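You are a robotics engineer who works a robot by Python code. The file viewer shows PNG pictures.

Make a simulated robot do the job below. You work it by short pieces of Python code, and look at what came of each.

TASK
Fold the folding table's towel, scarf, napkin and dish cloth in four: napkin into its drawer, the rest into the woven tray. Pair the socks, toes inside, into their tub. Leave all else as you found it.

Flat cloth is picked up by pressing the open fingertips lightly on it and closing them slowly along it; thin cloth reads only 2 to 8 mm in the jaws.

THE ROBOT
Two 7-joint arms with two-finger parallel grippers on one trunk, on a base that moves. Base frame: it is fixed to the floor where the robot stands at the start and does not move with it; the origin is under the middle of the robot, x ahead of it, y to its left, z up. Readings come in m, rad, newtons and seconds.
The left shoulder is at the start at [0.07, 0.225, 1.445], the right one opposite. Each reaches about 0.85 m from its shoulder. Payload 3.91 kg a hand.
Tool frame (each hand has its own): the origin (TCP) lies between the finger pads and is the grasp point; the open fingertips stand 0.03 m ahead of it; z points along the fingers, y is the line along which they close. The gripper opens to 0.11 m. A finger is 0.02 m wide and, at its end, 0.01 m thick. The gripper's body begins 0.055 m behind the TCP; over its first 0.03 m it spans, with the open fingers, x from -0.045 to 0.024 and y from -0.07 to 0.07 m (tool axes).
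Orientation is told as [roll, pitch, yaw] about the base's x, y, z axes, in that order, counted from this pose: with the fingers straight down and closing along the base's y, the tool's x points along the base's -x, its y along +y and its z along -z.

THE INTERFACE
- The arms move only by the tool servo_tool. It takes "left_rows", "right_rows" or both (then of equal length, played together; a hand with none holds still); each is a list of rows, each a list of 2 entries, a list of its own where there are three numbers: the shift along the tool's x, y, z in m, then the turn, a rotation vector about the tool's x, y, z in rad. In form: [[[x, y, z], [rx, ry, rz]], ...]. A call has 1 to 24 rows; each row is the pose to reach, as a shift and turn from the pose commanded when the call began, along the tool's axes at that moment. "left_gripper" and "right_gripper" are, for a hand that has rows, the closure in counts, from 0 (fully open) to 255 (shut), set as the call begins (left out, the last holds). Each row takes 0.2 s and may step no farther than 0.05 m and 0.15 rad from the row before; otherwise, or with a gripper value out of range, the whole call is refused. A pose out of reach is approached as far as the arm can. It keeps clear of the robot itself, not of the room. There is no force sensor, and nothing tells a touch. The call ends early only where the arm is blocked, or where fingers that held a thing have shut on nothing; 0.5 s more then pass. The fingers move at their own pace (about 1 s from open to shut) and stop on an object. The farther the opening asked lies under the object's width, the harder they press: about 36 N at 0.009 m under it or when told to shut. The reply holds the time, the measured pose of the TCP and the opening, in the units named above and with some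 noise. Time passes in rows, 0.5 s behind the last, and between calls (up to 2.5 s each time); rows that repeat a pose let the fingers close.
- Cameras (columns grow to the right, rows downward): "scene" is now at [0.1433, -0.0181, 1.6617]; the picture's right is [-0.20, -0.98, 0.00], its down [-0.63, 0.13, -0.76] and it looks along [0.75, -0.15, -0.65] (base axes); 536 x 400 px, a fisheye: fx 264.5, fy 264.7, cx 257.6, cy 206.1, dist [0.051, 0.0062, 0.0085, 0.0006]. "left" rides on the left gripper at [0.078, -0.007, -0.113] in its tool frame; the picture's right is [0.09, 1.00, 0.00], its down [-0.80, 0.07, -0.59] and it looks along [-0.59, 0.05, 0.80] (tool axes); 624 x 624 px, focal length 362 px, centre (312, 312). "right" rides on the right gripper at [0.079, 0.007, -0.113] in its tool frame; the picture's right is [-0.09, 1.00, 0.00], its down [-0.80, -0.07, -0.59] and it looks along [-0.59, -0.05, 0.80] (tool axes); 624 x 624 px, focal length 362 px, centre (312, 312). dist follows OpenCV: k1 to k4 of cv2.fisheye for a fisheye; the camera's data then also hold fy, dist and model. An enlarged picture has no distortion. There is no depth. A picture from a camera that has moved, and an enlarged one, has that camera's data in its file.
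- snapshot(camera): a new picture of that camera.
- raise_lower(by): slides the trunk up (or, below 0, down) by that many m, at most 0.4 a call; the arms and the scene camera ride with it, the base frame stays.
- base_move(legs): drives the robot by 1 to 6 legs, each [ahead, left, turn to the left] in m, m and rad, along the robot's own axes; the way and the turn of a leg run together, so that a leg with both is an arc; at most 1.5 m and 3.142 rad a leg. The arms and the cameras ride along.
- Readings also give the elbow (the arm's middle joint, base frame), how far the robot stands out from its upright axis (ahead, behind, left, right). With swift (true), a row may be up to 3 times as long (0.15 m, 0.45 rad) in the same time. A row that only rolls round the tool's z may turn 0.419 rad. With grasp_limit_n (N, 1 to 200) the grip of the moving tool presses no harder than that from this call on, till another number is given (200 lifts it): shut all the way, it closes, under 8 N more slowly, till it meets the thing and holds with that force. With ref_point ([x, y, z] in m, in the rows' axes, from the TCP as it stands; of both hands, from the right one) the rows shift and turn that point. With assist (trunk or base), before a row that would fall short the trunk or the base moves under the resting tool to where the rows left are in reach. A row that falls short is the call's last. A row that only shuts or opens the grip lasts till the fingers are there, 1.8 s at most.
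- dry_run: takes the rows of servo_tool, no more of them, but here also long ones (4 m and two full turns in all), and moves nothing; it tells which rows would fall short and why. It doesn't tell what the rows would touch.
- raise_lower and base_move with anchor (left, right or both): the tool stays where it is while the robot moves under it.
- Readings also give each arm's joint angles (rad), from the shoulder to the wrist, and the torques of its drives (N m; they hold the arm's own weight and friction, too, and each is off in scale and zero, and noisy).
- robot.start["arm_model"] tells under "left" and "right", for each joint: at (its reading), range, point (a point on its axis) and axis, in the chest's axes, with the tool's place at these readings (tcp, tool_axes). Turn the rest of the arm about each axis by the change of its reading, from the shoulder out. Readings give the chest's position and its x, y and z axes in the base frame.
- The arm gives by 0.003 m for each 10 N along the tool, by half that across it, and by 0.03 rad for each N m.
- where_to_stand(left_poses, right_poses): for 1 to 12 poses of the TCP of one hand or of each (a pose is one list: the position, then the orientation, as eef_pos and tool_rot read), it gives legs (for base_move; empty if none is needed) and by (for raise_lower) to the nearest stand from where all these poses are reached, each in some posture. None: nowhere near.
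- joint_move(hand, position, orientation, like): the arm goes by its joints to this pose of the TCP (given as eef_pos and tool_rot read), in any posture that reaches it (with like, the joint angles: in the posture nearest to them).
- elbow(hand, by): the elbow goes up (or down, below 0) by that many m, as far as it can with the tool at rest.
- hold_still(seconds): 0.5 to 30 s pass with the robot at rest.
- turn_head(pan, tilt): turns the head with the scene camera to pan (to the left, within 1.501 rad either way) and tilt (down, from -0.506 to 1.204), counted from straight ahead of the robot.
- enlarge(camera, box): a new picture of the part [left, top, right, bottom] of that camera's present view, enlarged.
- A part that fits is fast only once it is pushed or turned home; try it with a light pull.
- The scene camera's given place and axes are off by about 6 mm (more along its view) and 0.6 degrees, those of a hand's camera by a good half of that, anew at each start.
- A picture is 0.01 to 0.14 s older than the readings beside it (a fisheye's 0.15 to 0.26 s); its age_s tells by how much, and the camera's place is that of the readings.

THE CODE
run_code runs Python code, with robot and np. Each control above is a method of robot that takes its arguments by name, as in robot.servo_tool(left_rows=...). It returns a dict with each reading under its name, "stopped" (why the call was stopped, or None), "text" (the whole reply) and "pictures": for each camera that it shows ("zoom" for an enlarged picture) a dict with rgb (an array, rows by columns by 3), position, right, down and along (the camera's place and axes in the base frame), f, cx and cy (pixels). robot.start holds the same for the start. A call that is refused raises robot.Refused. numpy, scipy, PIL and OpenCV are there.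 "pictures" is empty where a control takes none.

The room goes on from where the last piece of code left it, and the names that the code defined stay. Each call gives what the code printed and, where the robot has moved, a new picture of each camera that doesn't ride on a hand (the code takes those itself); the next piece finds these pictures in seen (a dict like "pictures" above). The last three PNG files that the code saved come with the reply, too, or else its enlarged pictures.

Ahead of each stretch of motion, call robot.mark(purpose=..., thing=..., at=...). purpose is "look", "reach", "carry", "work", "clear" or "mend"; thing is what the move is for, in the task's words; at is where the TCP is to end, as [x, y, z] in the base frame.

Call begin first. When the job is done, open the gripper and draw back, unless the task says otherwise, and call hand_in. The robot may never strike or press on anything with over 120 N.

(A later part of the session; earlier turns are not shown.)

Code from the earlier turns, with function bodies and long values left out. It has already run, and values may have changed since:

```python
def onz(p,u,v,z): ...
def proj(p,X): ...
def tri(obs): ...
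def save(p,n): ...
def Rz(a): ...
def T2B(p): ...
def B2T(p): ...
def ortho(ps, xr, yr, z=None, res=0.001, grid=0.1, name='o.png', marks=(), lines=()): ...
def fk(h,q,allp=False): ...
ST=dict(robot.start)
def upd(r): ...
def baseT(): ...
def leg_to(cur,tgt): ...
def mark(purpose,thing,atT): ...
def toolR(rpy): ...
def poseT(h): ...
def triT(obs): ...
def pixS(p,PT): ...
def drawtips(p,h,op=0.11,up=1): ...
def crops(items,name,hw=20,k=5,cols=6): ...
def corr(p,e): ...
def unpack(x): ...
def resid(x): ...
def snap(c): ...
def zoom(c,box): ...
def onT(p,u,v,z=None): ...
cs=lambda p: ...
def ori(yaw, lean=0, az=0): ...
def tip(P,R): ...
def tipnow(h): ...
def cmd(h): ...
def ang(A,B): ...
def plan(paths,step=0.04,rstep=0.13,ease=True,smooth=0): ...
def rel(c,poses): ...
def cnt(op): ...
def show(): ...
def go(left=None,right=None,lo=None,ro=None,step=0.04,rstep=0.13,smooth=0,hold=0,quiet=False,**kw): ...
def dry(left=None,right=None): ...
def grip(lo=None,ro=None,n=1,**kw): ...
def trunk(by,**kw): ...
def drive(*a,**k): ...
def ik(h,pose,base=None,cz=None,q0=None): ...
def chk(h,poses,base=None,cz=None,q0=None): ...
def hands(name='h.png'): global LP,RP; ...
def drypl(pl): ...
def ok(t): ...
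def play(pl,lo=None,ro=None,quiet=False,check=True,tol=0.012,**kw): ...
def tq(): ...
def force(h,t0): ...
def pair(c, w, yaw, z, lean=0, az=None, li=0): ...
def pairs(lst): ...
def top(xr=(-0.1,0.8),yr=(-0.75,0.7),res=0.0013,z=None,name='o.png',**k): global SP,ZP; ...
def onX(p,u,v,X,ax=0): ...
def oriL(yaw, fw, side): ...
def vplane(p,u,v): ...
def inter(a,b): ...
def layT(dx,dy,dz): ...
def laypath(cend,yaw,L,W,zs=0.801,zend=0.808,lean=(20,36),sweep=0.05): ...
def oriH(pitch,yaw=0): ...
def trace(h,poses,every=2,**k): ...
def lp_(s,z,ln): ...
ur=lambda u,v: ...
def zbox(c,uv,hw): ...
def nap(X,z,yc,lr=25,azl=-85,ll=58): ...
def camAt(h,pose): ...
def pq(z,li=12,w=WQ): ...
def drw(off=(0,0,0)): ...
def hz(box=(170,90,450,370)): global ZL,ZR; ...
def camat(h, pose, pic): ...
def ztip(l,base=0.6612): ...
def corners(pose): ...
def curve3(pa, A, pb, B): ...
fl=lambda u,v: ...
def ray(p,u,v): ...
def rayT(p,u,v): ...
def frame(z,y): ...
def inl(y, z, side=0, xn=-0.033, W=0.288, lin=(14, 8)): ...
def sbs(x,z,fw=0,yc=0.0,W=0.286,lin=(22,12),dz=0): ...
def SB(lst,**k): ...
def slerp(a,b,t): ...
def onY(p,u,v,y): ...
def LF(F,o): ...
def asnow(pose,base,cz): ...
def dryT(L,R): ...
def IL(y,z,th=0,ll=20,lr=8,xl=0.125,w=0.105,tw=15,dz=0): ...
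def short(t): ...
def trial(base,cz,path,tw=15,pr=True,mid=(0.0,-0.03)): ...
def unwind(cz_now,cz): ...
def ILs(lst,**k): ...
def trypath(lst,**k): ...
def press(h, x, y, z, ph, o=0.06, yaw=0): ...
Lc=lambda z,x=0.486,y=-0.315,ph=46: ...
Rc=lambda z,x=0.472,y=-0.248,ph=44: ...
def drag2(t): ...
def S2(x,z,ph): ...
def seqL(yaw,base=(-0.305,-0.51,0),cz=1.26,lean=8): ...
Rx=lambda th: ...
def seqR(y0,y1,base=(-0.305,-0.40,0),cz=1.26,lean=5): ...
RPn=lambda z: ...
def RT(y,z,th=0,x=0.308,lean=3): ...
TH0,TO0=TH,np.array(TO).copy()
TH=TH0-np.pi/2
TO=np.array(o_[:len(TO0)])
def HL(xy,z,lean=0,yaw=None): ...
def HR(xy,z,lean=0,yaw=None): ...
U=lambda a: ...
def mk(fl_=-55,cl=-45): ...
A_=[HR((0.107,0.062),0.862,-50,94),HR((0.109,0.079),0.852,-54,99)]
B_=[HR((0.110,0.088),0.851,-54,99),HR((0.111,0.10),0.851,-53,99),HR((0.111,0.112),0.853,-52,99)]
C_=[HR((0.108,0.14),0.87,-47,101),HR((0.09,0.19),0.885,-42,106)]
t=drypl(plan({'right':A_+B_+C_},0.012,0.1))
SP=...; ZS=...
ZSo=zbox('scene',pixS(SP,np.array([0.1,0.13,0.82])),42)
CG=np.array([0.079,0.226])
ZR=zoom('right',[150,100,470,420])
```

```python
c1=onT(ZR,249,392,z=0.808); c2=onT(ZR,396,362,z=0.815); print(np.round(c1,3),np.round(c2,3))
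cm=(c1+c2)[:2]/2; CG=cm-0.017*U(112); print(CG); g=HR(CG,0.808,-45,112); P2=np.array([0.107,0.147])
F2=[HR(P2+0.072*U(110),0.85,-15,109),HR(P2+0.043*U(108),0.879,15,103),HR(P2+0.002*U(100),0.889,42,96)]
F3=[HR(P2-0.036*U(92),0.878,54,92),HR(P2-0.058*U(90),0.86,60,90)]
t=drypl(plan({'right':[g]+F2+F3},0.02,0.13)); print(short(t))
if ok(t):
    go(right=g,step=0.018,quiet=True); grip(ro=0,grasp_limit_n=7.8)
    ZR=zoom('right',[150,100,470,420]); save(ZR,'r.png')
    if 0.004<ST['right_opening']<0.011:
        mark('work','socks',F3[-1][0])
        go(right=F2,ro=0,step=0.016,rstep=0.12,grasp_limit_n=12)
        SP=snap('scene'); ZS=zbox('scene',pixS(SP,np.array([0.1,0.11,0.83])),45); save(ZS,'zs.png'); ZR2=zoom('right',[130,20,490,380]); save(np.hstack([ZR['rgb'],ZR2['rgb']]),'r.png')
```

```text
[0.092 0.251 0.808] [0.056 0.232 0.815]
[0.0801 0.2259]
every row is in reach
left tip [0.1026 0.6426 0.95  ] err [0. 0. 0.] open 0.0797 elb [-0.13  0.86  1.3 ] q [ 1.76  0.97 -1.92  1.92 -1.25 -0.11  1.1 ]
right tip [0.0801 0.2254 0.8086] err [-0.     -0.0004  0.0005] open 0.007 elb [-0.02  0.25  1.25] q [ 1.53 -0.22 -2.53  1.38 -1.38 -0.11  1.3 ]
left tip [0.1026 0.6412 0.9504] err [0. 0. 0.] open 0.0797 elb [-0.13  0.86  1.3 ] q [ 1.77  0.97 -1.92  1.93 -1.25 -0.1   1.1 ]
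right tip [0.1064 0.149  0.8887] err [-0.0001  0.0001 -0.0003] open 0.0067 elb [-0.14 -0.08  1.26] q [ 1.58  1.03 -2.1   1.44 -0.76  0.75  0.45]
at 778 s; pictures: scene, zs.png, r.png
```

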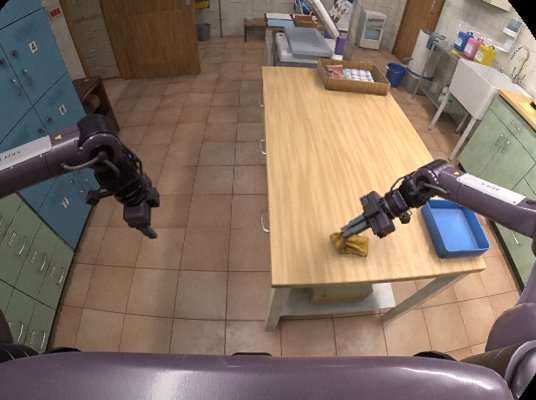

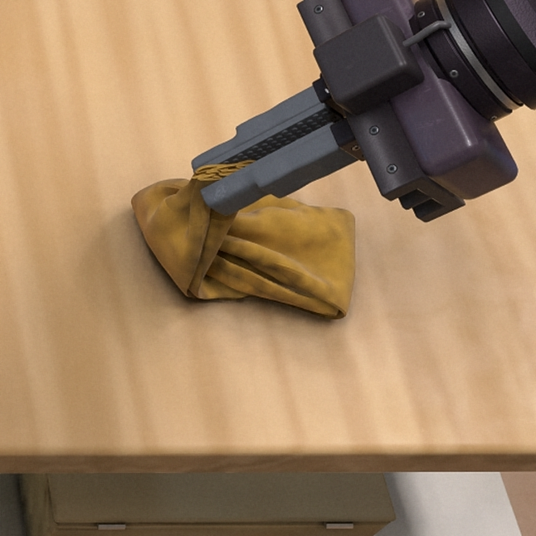

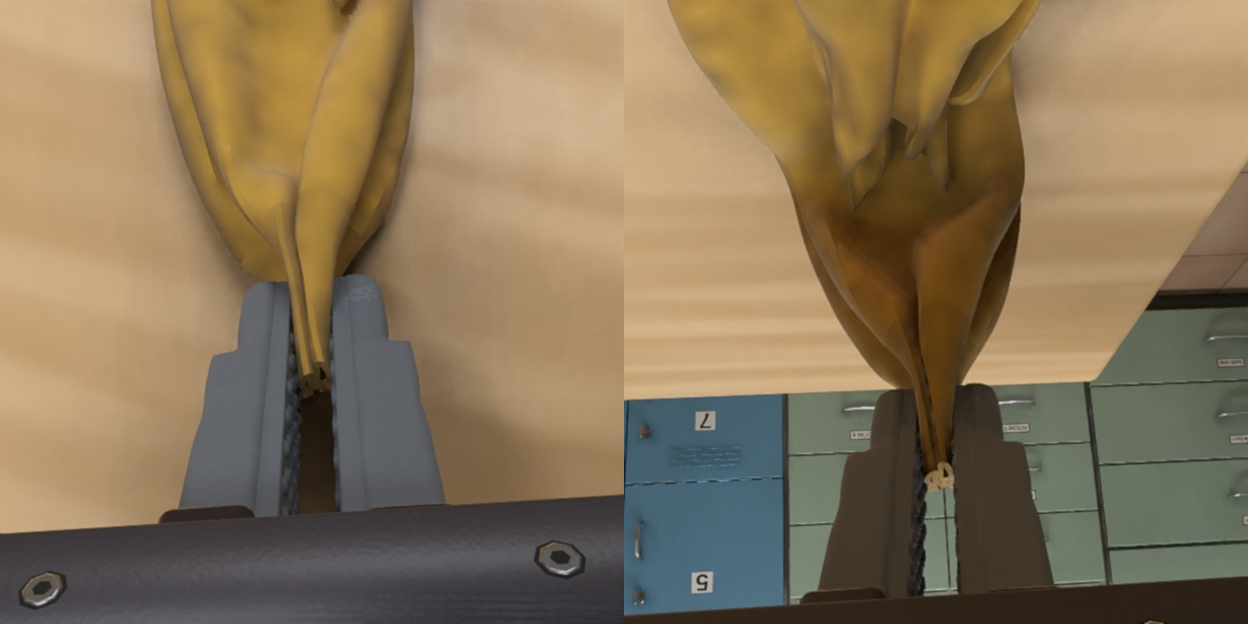

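```python
F3=[HR((0.108,0.112),0.877,54,92),HR((0.108,0.088),0.858,60,90)]
B_=[HR((0.108,0.078),0.855,60,90),HR((0.108,0.066),0.854,59,90),HR((0.108,0.054),0.855,58,90)]
C_=[HR((0.108,0.04),0.875,45,90),HR((0.112,0.06),0.90,20,90)]
t=drypl(plan({'right':F3+B_+C_},0.015,0.12)); print(short(t))
if ok(t):
    go(right=F3,step=0.013,rstep=0.1,quiet=True)
    ZS0=zbox('scene',pixS(SP,np.array([0.1,0.11,0.83])),45)
    mark('clear','socks',C_[-1][0])
    go(right=B_,ro=0.03,step=0.012,quiet=True)
    go(right=C_,ro=0.105,step=0.02,rstep=0.13)
    SP=snap('scene'); ZS=zbox('scene',pixS(SP,np.array([0.1,0.11,0.83])),45); save(np.hstack([ZS0['rgb'],ZS['rgb']]),'zs.png'); ZR=zoom('right',[130,60,490,420]); save(ZR,'r.png')
```

```text
every row is in reach
left tip [0.1028 0.6416 0.9501] err [0. 0. 0.] open 0.0797 elb [-0.13  0.86  1.3 ] q [ 1.77  0.97 -1.92  1.92 -1.25 -0.1   1.1 ]
right tip [0.1117 0.0598 0.9   ] err [-0.0003 -0.0003  0.    ] open 0.1049 elb [-0.16 -0.09  1.29] q [ 1.74  1.1  -2.13  1.51 -1.02  0.42  0.45]
at 783 s; pictures: scene, zs.png, r.png
```

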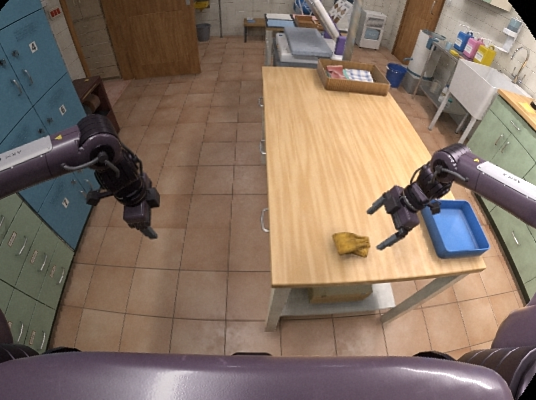

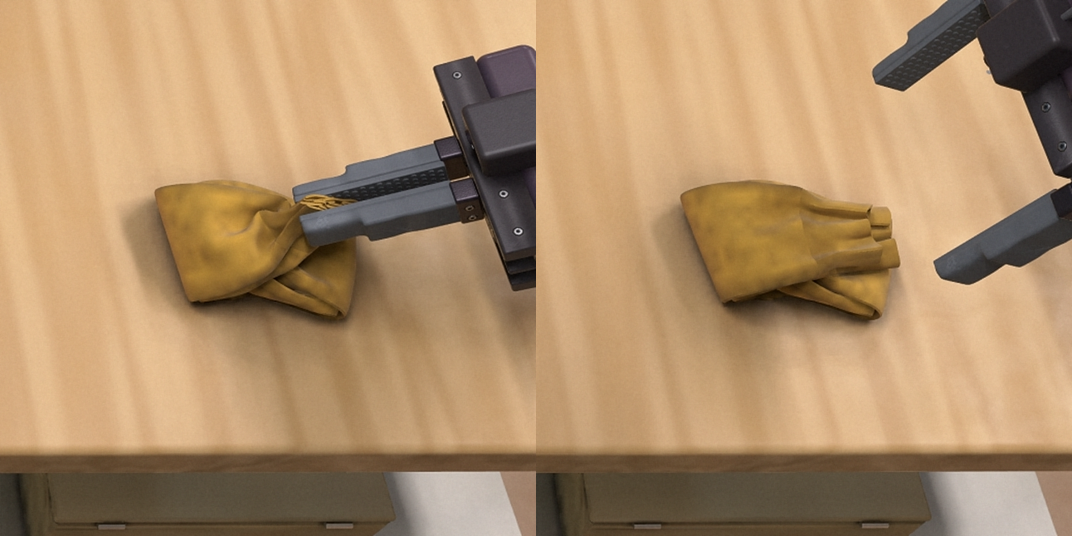

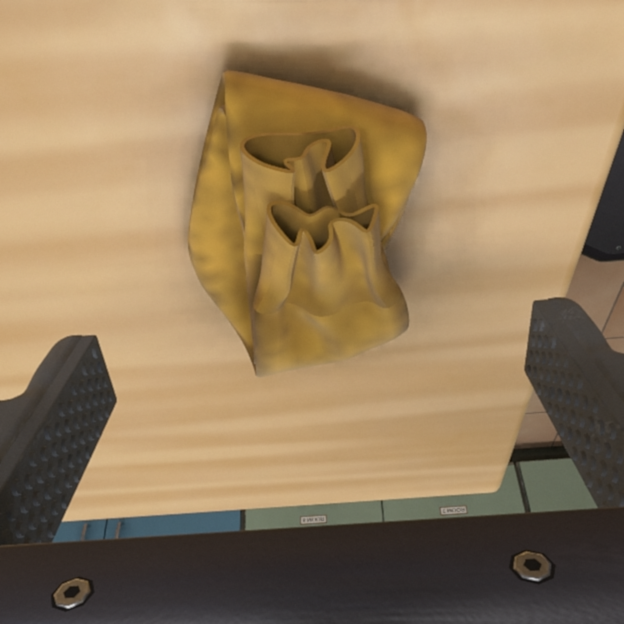

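```python
for uv in((189,245),(385,245),(224,71),(426,125),(257,375),(409,325)): print(np.round(onT(ZR,*uv,z=0.807),3))
print('cuff top',triT([(ZR,378,205),(ZS,351,255)]))
BG=np.array([0.122,0.103])
mark('reach','socks',HR(BG,0.8008,0,90)[0])
go(right=[HR((0.12,0.092),0.885,4,90),HR(BG,0.85,0,90),HR(BG,0.8008,0,90)],ro=0.11,step=0.025,smooth=1,quiet=True)
ZS0=zbox('scene',pixS(SP,np.array([0.1,0.11,0.83])),45); ZR0=zoom('right',[130,60,490,420]); save(ZR0,'r.png'); save(ZS0,'zs.png')
```

```text
[0.161 0.097 0.807]
[0.085 0.105 0.807]
[0.134 0.033 0.807]
[0.072 0.057 0.807]
[0.148 0.179 0.807]
[0.073 0.152 0.807]
cuff top (array([0.0911, 0.059 , 0.8436]), array([0.0006, 0.0006]))
at 785 s; pictures: scene, r.png, zs.png
```

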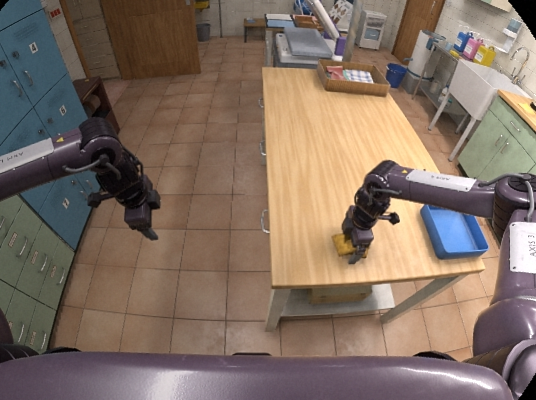

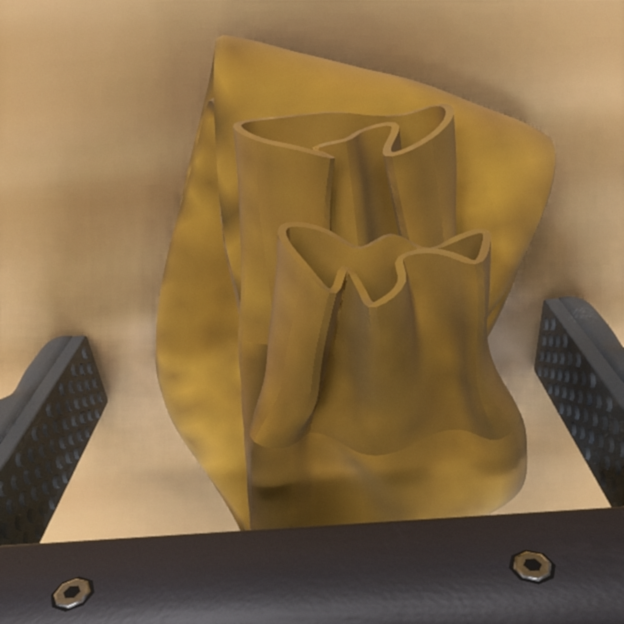

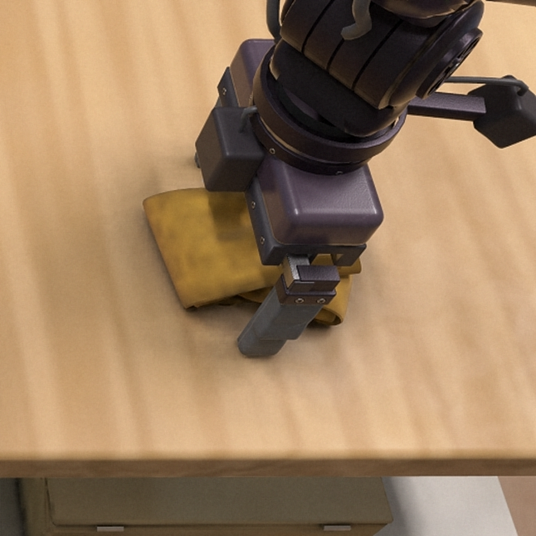

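```python
grip(ro=0.018,grasp_limit_n=5)
ZS=zbox('scene',pixS(SP,np.array([0.1,0.11,0.83])),45); ZR=zoom('right',[130,60,490,420]); save(ZR,'r.png'); save(ZS,'zs.png')
```

```text
left tip [0.1026 0.6415 0.9503] err [0. 0. 0.] open 0.0797 elb [-0.13  0.86  1.31] q [ 1.76  0.97 -1.93  1.92 -1.24 -0.11  1.09]
right tip [0.1214 0.1033 0.801 ] err [-0.0007  0.0002  0.0002] open 0.03 elb [-0.08 -0.02  1.26] q [ 1.53  0.76 -2.15  1.44 -0.96  0.04  0.7 ]
at 790 s; pictures: scene, r.png, zs.png
```

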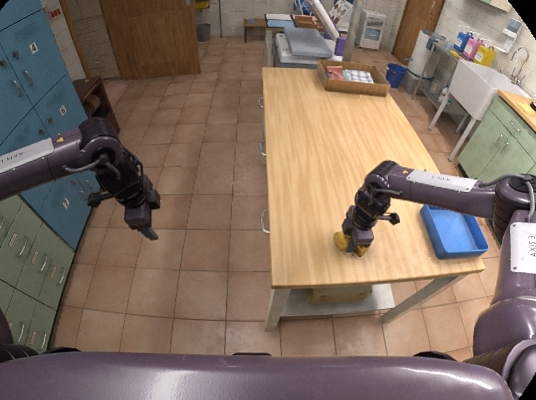

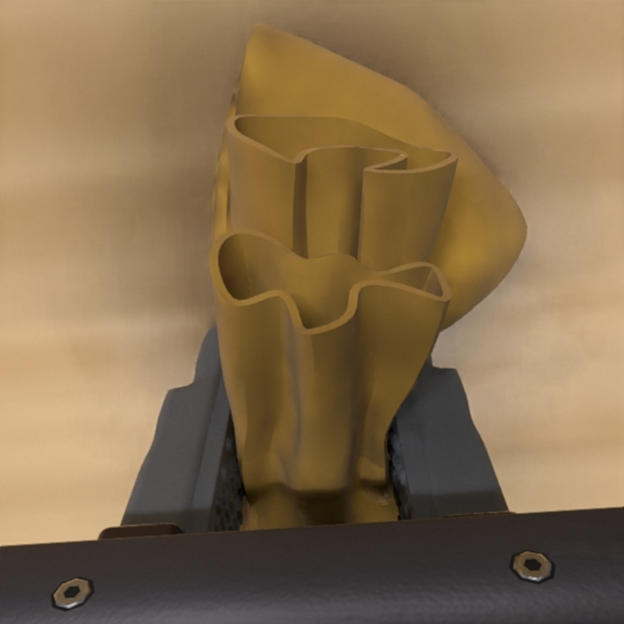

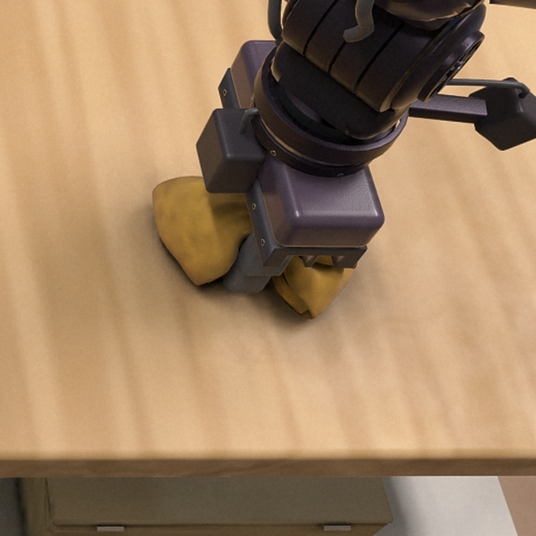

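```python
mark('carry','socks',HR((0.15,-0.31),0.81,0,90)[0])
go(right=[HR(BG,0.83,0,90),HR((0.15,0.085),0.905,0,90)],step=0.03,smooth=1)
SP=snap('scene'); ZS=zbox('scene',pixS(SP,np.array([0.15,0.085,0.9])),50); ZR=zoom('right',[130,60,490,420]); save(ZR,'r.png'); save(ZS,'zs.png')
ZT_=zoom('scene',[410,185,500,270]); save(ZT_,'zt.png')
```

```text
left tip [0.1026 0.6415 0.9504] err [0. 0. 0.] open 0.0797 elb [-0.13  0.86  1.31] q [ 1.76  0.97 -1.92  1.92 -1.24 -0.11  1.1 ]
right tip [0.1496 0.0857 0.9055] err [-0.0004  0.0006  0.0005] open 0.0175 elb [-0.09 -0.04  1.31] q [ 1.75  0.81 -2.11  1.47 -1.17  0.16  0.66]
at 793 s; pictures: scene, r.png, zs.png, zt.png
```

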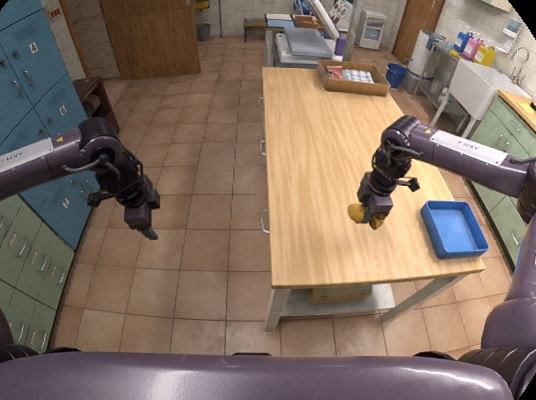

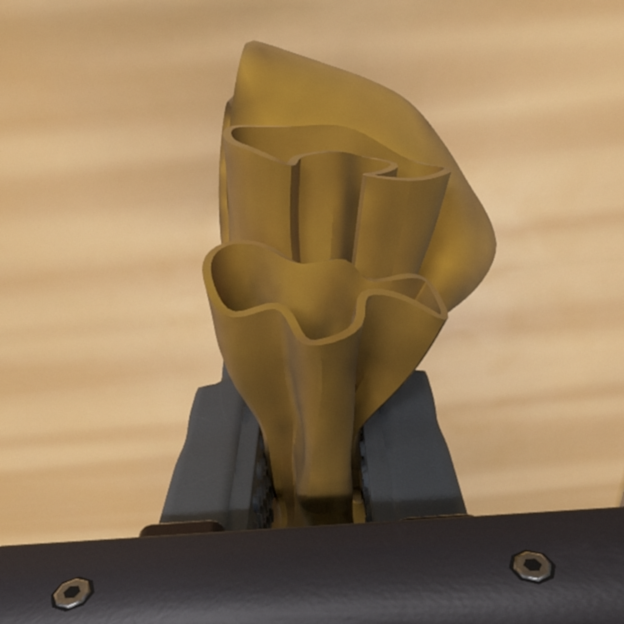

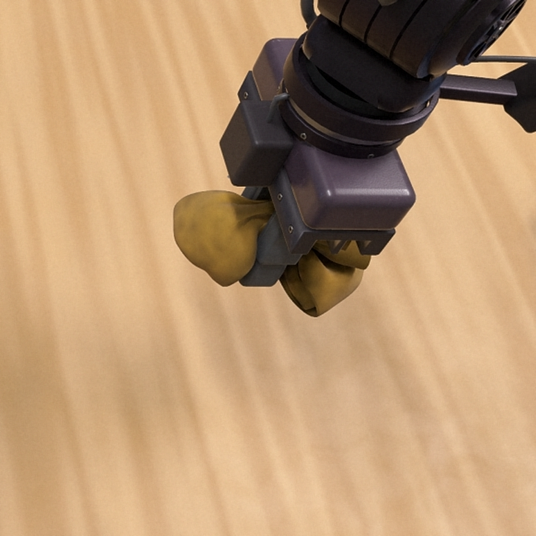

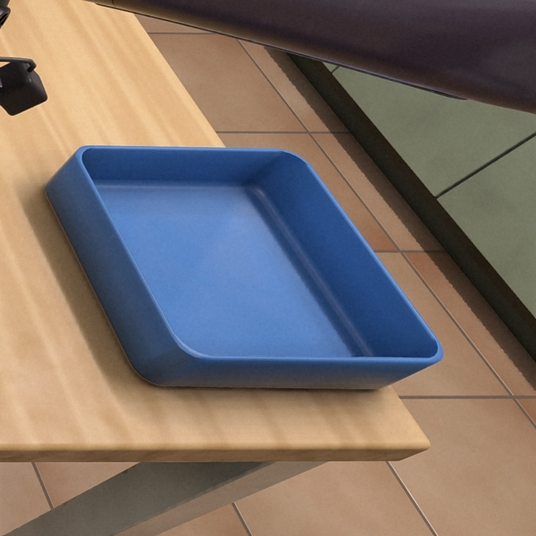

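```python
grip(ro=0.012,grasp_limit_n=5,quiet=True); print(ST['right_opening'])
b=baseT(); drive([b[0],b[1]-0.39,0.0]); show()
SP=snap('scene'); ZS=zbox('scene',pixS(SP,np.array([0.15,-0.31,0.86])),60); save(ZS,'zs.png'); RP=snap('right'); save(RP,'r.png')
```

```text
0.0175
legs [[-0.    -0.39  -0.002]] base [-0.3839  0.0046 -0.0017]
left tip [0.1027 0.2512 0.9497] err [0. 0. 0.] open 0.0797 elb [-0.13  0.47  1.31] q [ 1.76  0.97 -1.92  1.92 -1.24 -0.11  1.1 ]
right tip [ 0.1469 -0.3051  0.9055] err [0. 0. 0.] open 0.0175 elb [-0.1  -0.43  1.31] q [ 1.75  0.81 -2.11  1.47 -1.17  0.16  0.66]
at 799 s; pictures: scene, zs.png, r.png
```

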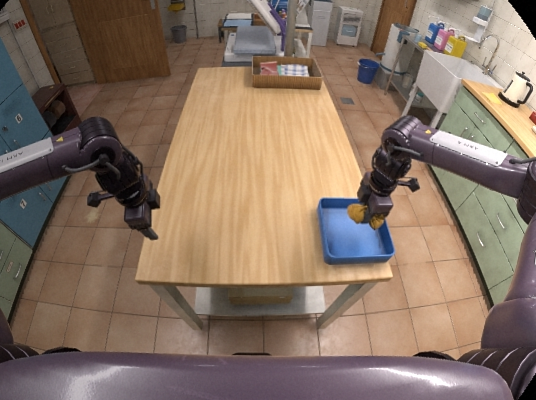

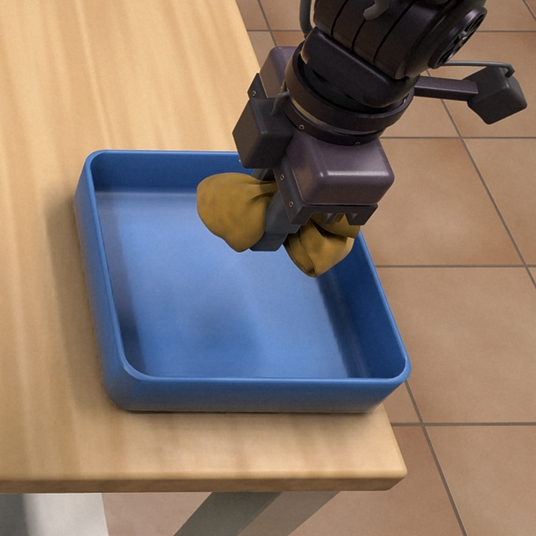

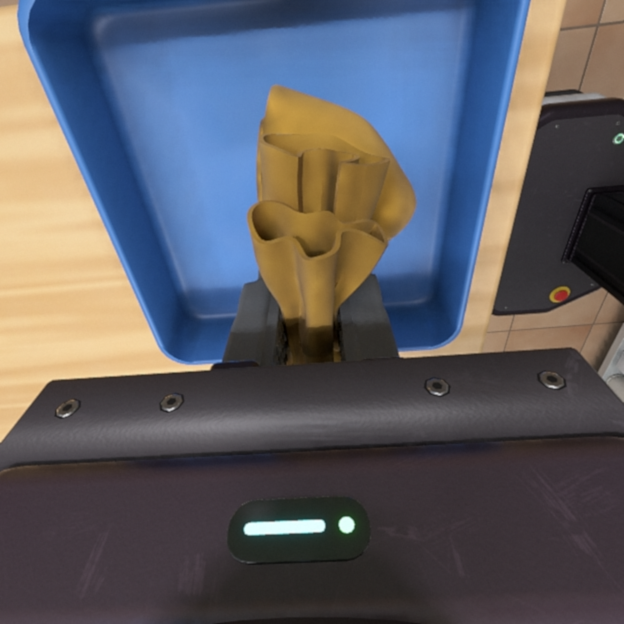

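```python
print('rim far-left',triT([(RP,166,356),(ZS,88,155)]),'rim near-left',triT([(RP,456,340),(ZS,126,374)]))
print('floor far-left',triT([(RP,190,318),(ZS,100,194)]))
for uv in((100,12),(478,0),(190,318),(437,304)): print(np.round(onT(RP,*uv,z=0.806),3))
for uv in((88,155),(126,374),(408,376)): print('rim',np.round(onT(ZS,*uv,z=0.86),3))
```

```text
rim far-left (array([ 0.2597, -0.214 ,  0.8512]), array([0.0029, 0.0029])) rim near-left (array([ 0.0551, -0.21  ,  0.8547]), array([0.0011, 0.0011]))
floor far-left (array([ 0.2436, -0.227 ,  0.8224]), array([0.0054, 0.0054]))
[ 0.245 -0.409  0.806]
[ 0.054 -0.395  0.806]
[ 0.258 -0.212  0.806]
[ 0.054 -0.207  0.806]
rim [ 0.249 -0.211  0.86 ]
rim [ 0.053 -0.208  0.86 ]
rim [ 0.052 -0.406  0.86 ]
at 799 s; pictures: none, as the robot has not moved
```

```python
TB=np.array([0.152,-0.305])
mark('carry','socks',HR(TB,0.811,0,90)[0])
go(right=[HR(TB,0.84,0,90),HR(TB,0.811,0,90)],step=0.025)
mark('clear','socks',HR((0.14,-0.30),0.94,0,90)[0])
grip(ro=0.095,quiet=True)
go(right=[HR(TB,0.87,0,90),HR((0.14,-0.30),0.93,0,90)],step=0.035)
SP=snap('scene'); ZS=zbox('scene',pixS(SP,np.array([0.15,-0.31,0.83])),42); save(ZS,'zs.png'); ZR=zoom('right',[130,20,490,380]); save(ZR,'r.png')
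```

```text
left tip [0.1029 0.2487 0.9503] err [0. 0. 0.] open 0.0797 elb [-0.13  0.47  1.31] q [ 1.76  0.97 -1.92  1.92 -1.24 -0.11  1.1 ]
right tip [ 0.1516 -0.3073  0.81  ] err [-0.0003 -0.0024 -0.001 ] open 0.0175 elb [-0.08 -0.4   1.26] q [ 1.53  0.71 -2.13  1.28 -0.99  0.13  0.61]
left tip [0.1031 0.2486 0.9501] err [0. 0. 0.] open 0.0797 elb [-0.13  0.47  1.31] q [ 1.76  0.97 -1.92  1.92 -1.24 -0.11  1.09]
right tip [ 0.1402 -0.3022  0.9295] err [ 0.0002 -0.0023 -0.0005] open 0.0948 elb [-0.11 -0.43  1.32] q [ 1.79  0.84 -2.08  1.53 -1.23  0.16  0.67]
at 804 s; pictures: scene, zs.png, r.png
```

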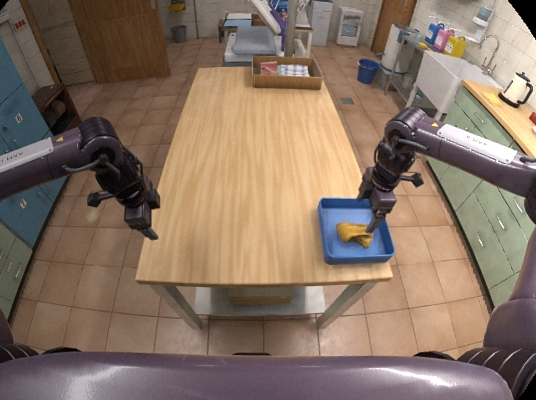

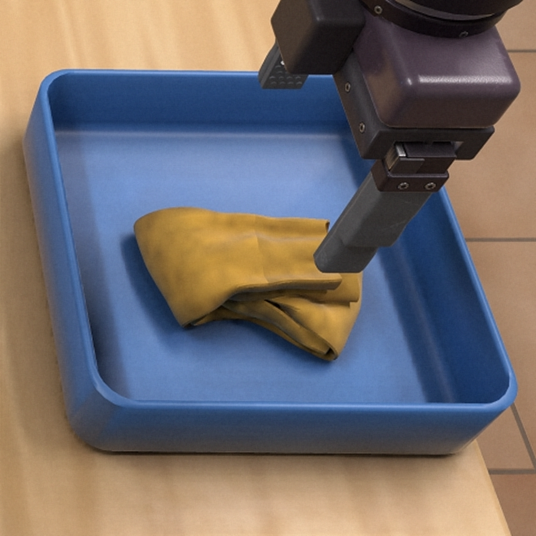

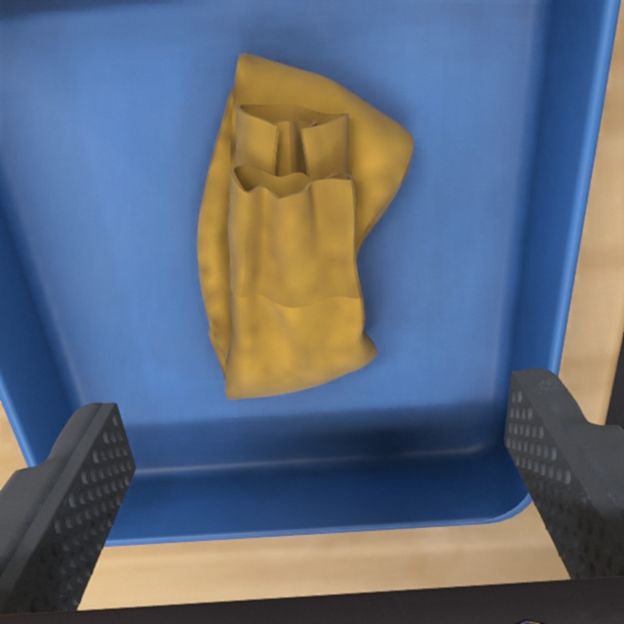

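```python
mark('clear','socks',(0.04,-0.28,1.04))
go(left=tip((0.04,0.25,1.01),ori(-80,10,0)),right=tip((0.04,-0.28,1.01),ori(85,10,0)),lo=0.11,ro=0.11,step=0.035)
SP=snap('scene'); Z1=zoom('scene',[240,35,335,110]); Z2=zbox('scene',pixS(SP,np.array([0.15,-0.31,0.83])),42); save(Z1,'z1.png'); save(Z2,'z2.png')
TH_S,TO_S=TH,TO.copy(); TH,TO=TH0,TO0
for n,uv in(('tray rim near-left',(252,74)),('tray rim near-right',(322,76))): print(n,np.round(onT(SP,*uv,z=0.875),3))
TH,TO=TH_S,TO_S
```

```text
left tip [0.0382 0.2499 1.0106] err [-0.0018 -0.0001  0.0006] open 0.1099 elb [-0.17  0.49  1.34] q [ 2.02  1.1  -2.    2.22 -1.35 -0.01  1.27]
right tip [ 0.0392 -0.2828  1.0094] err [-0.0008 -0.0028 -0.0006] open 0.1097 elb [-0.2  -0.5   1.32] q [ 2.03  1.22 -2.01  2.18 -1.37 -0.02  1.02]
tray rim near-left [ 0.411 -0.431  0.875]
tray rim near-right [ 0.034 -0.442  0.875]
at 806 s; pictures: scene, z1.png, z2.png
```

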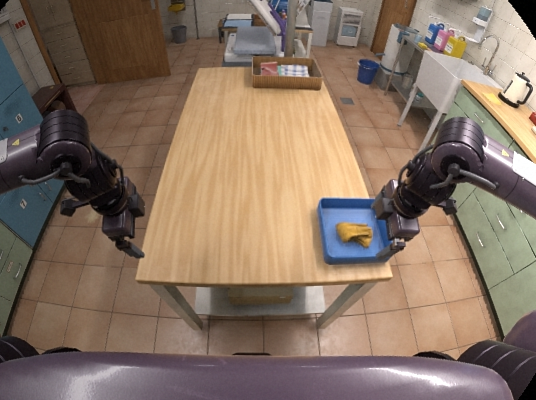

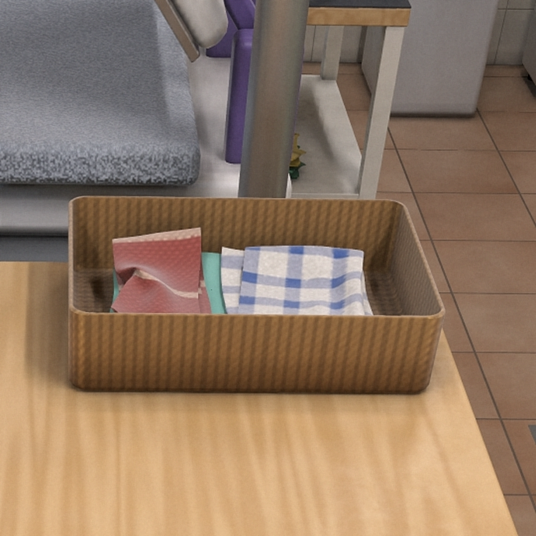

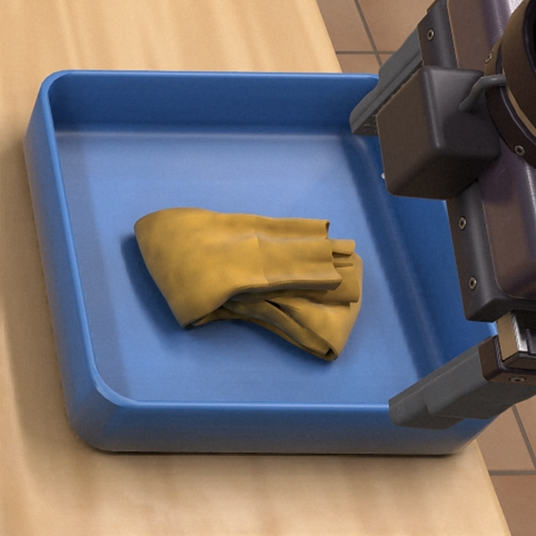

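Request:
hand_in()

```text
Handed in.
```

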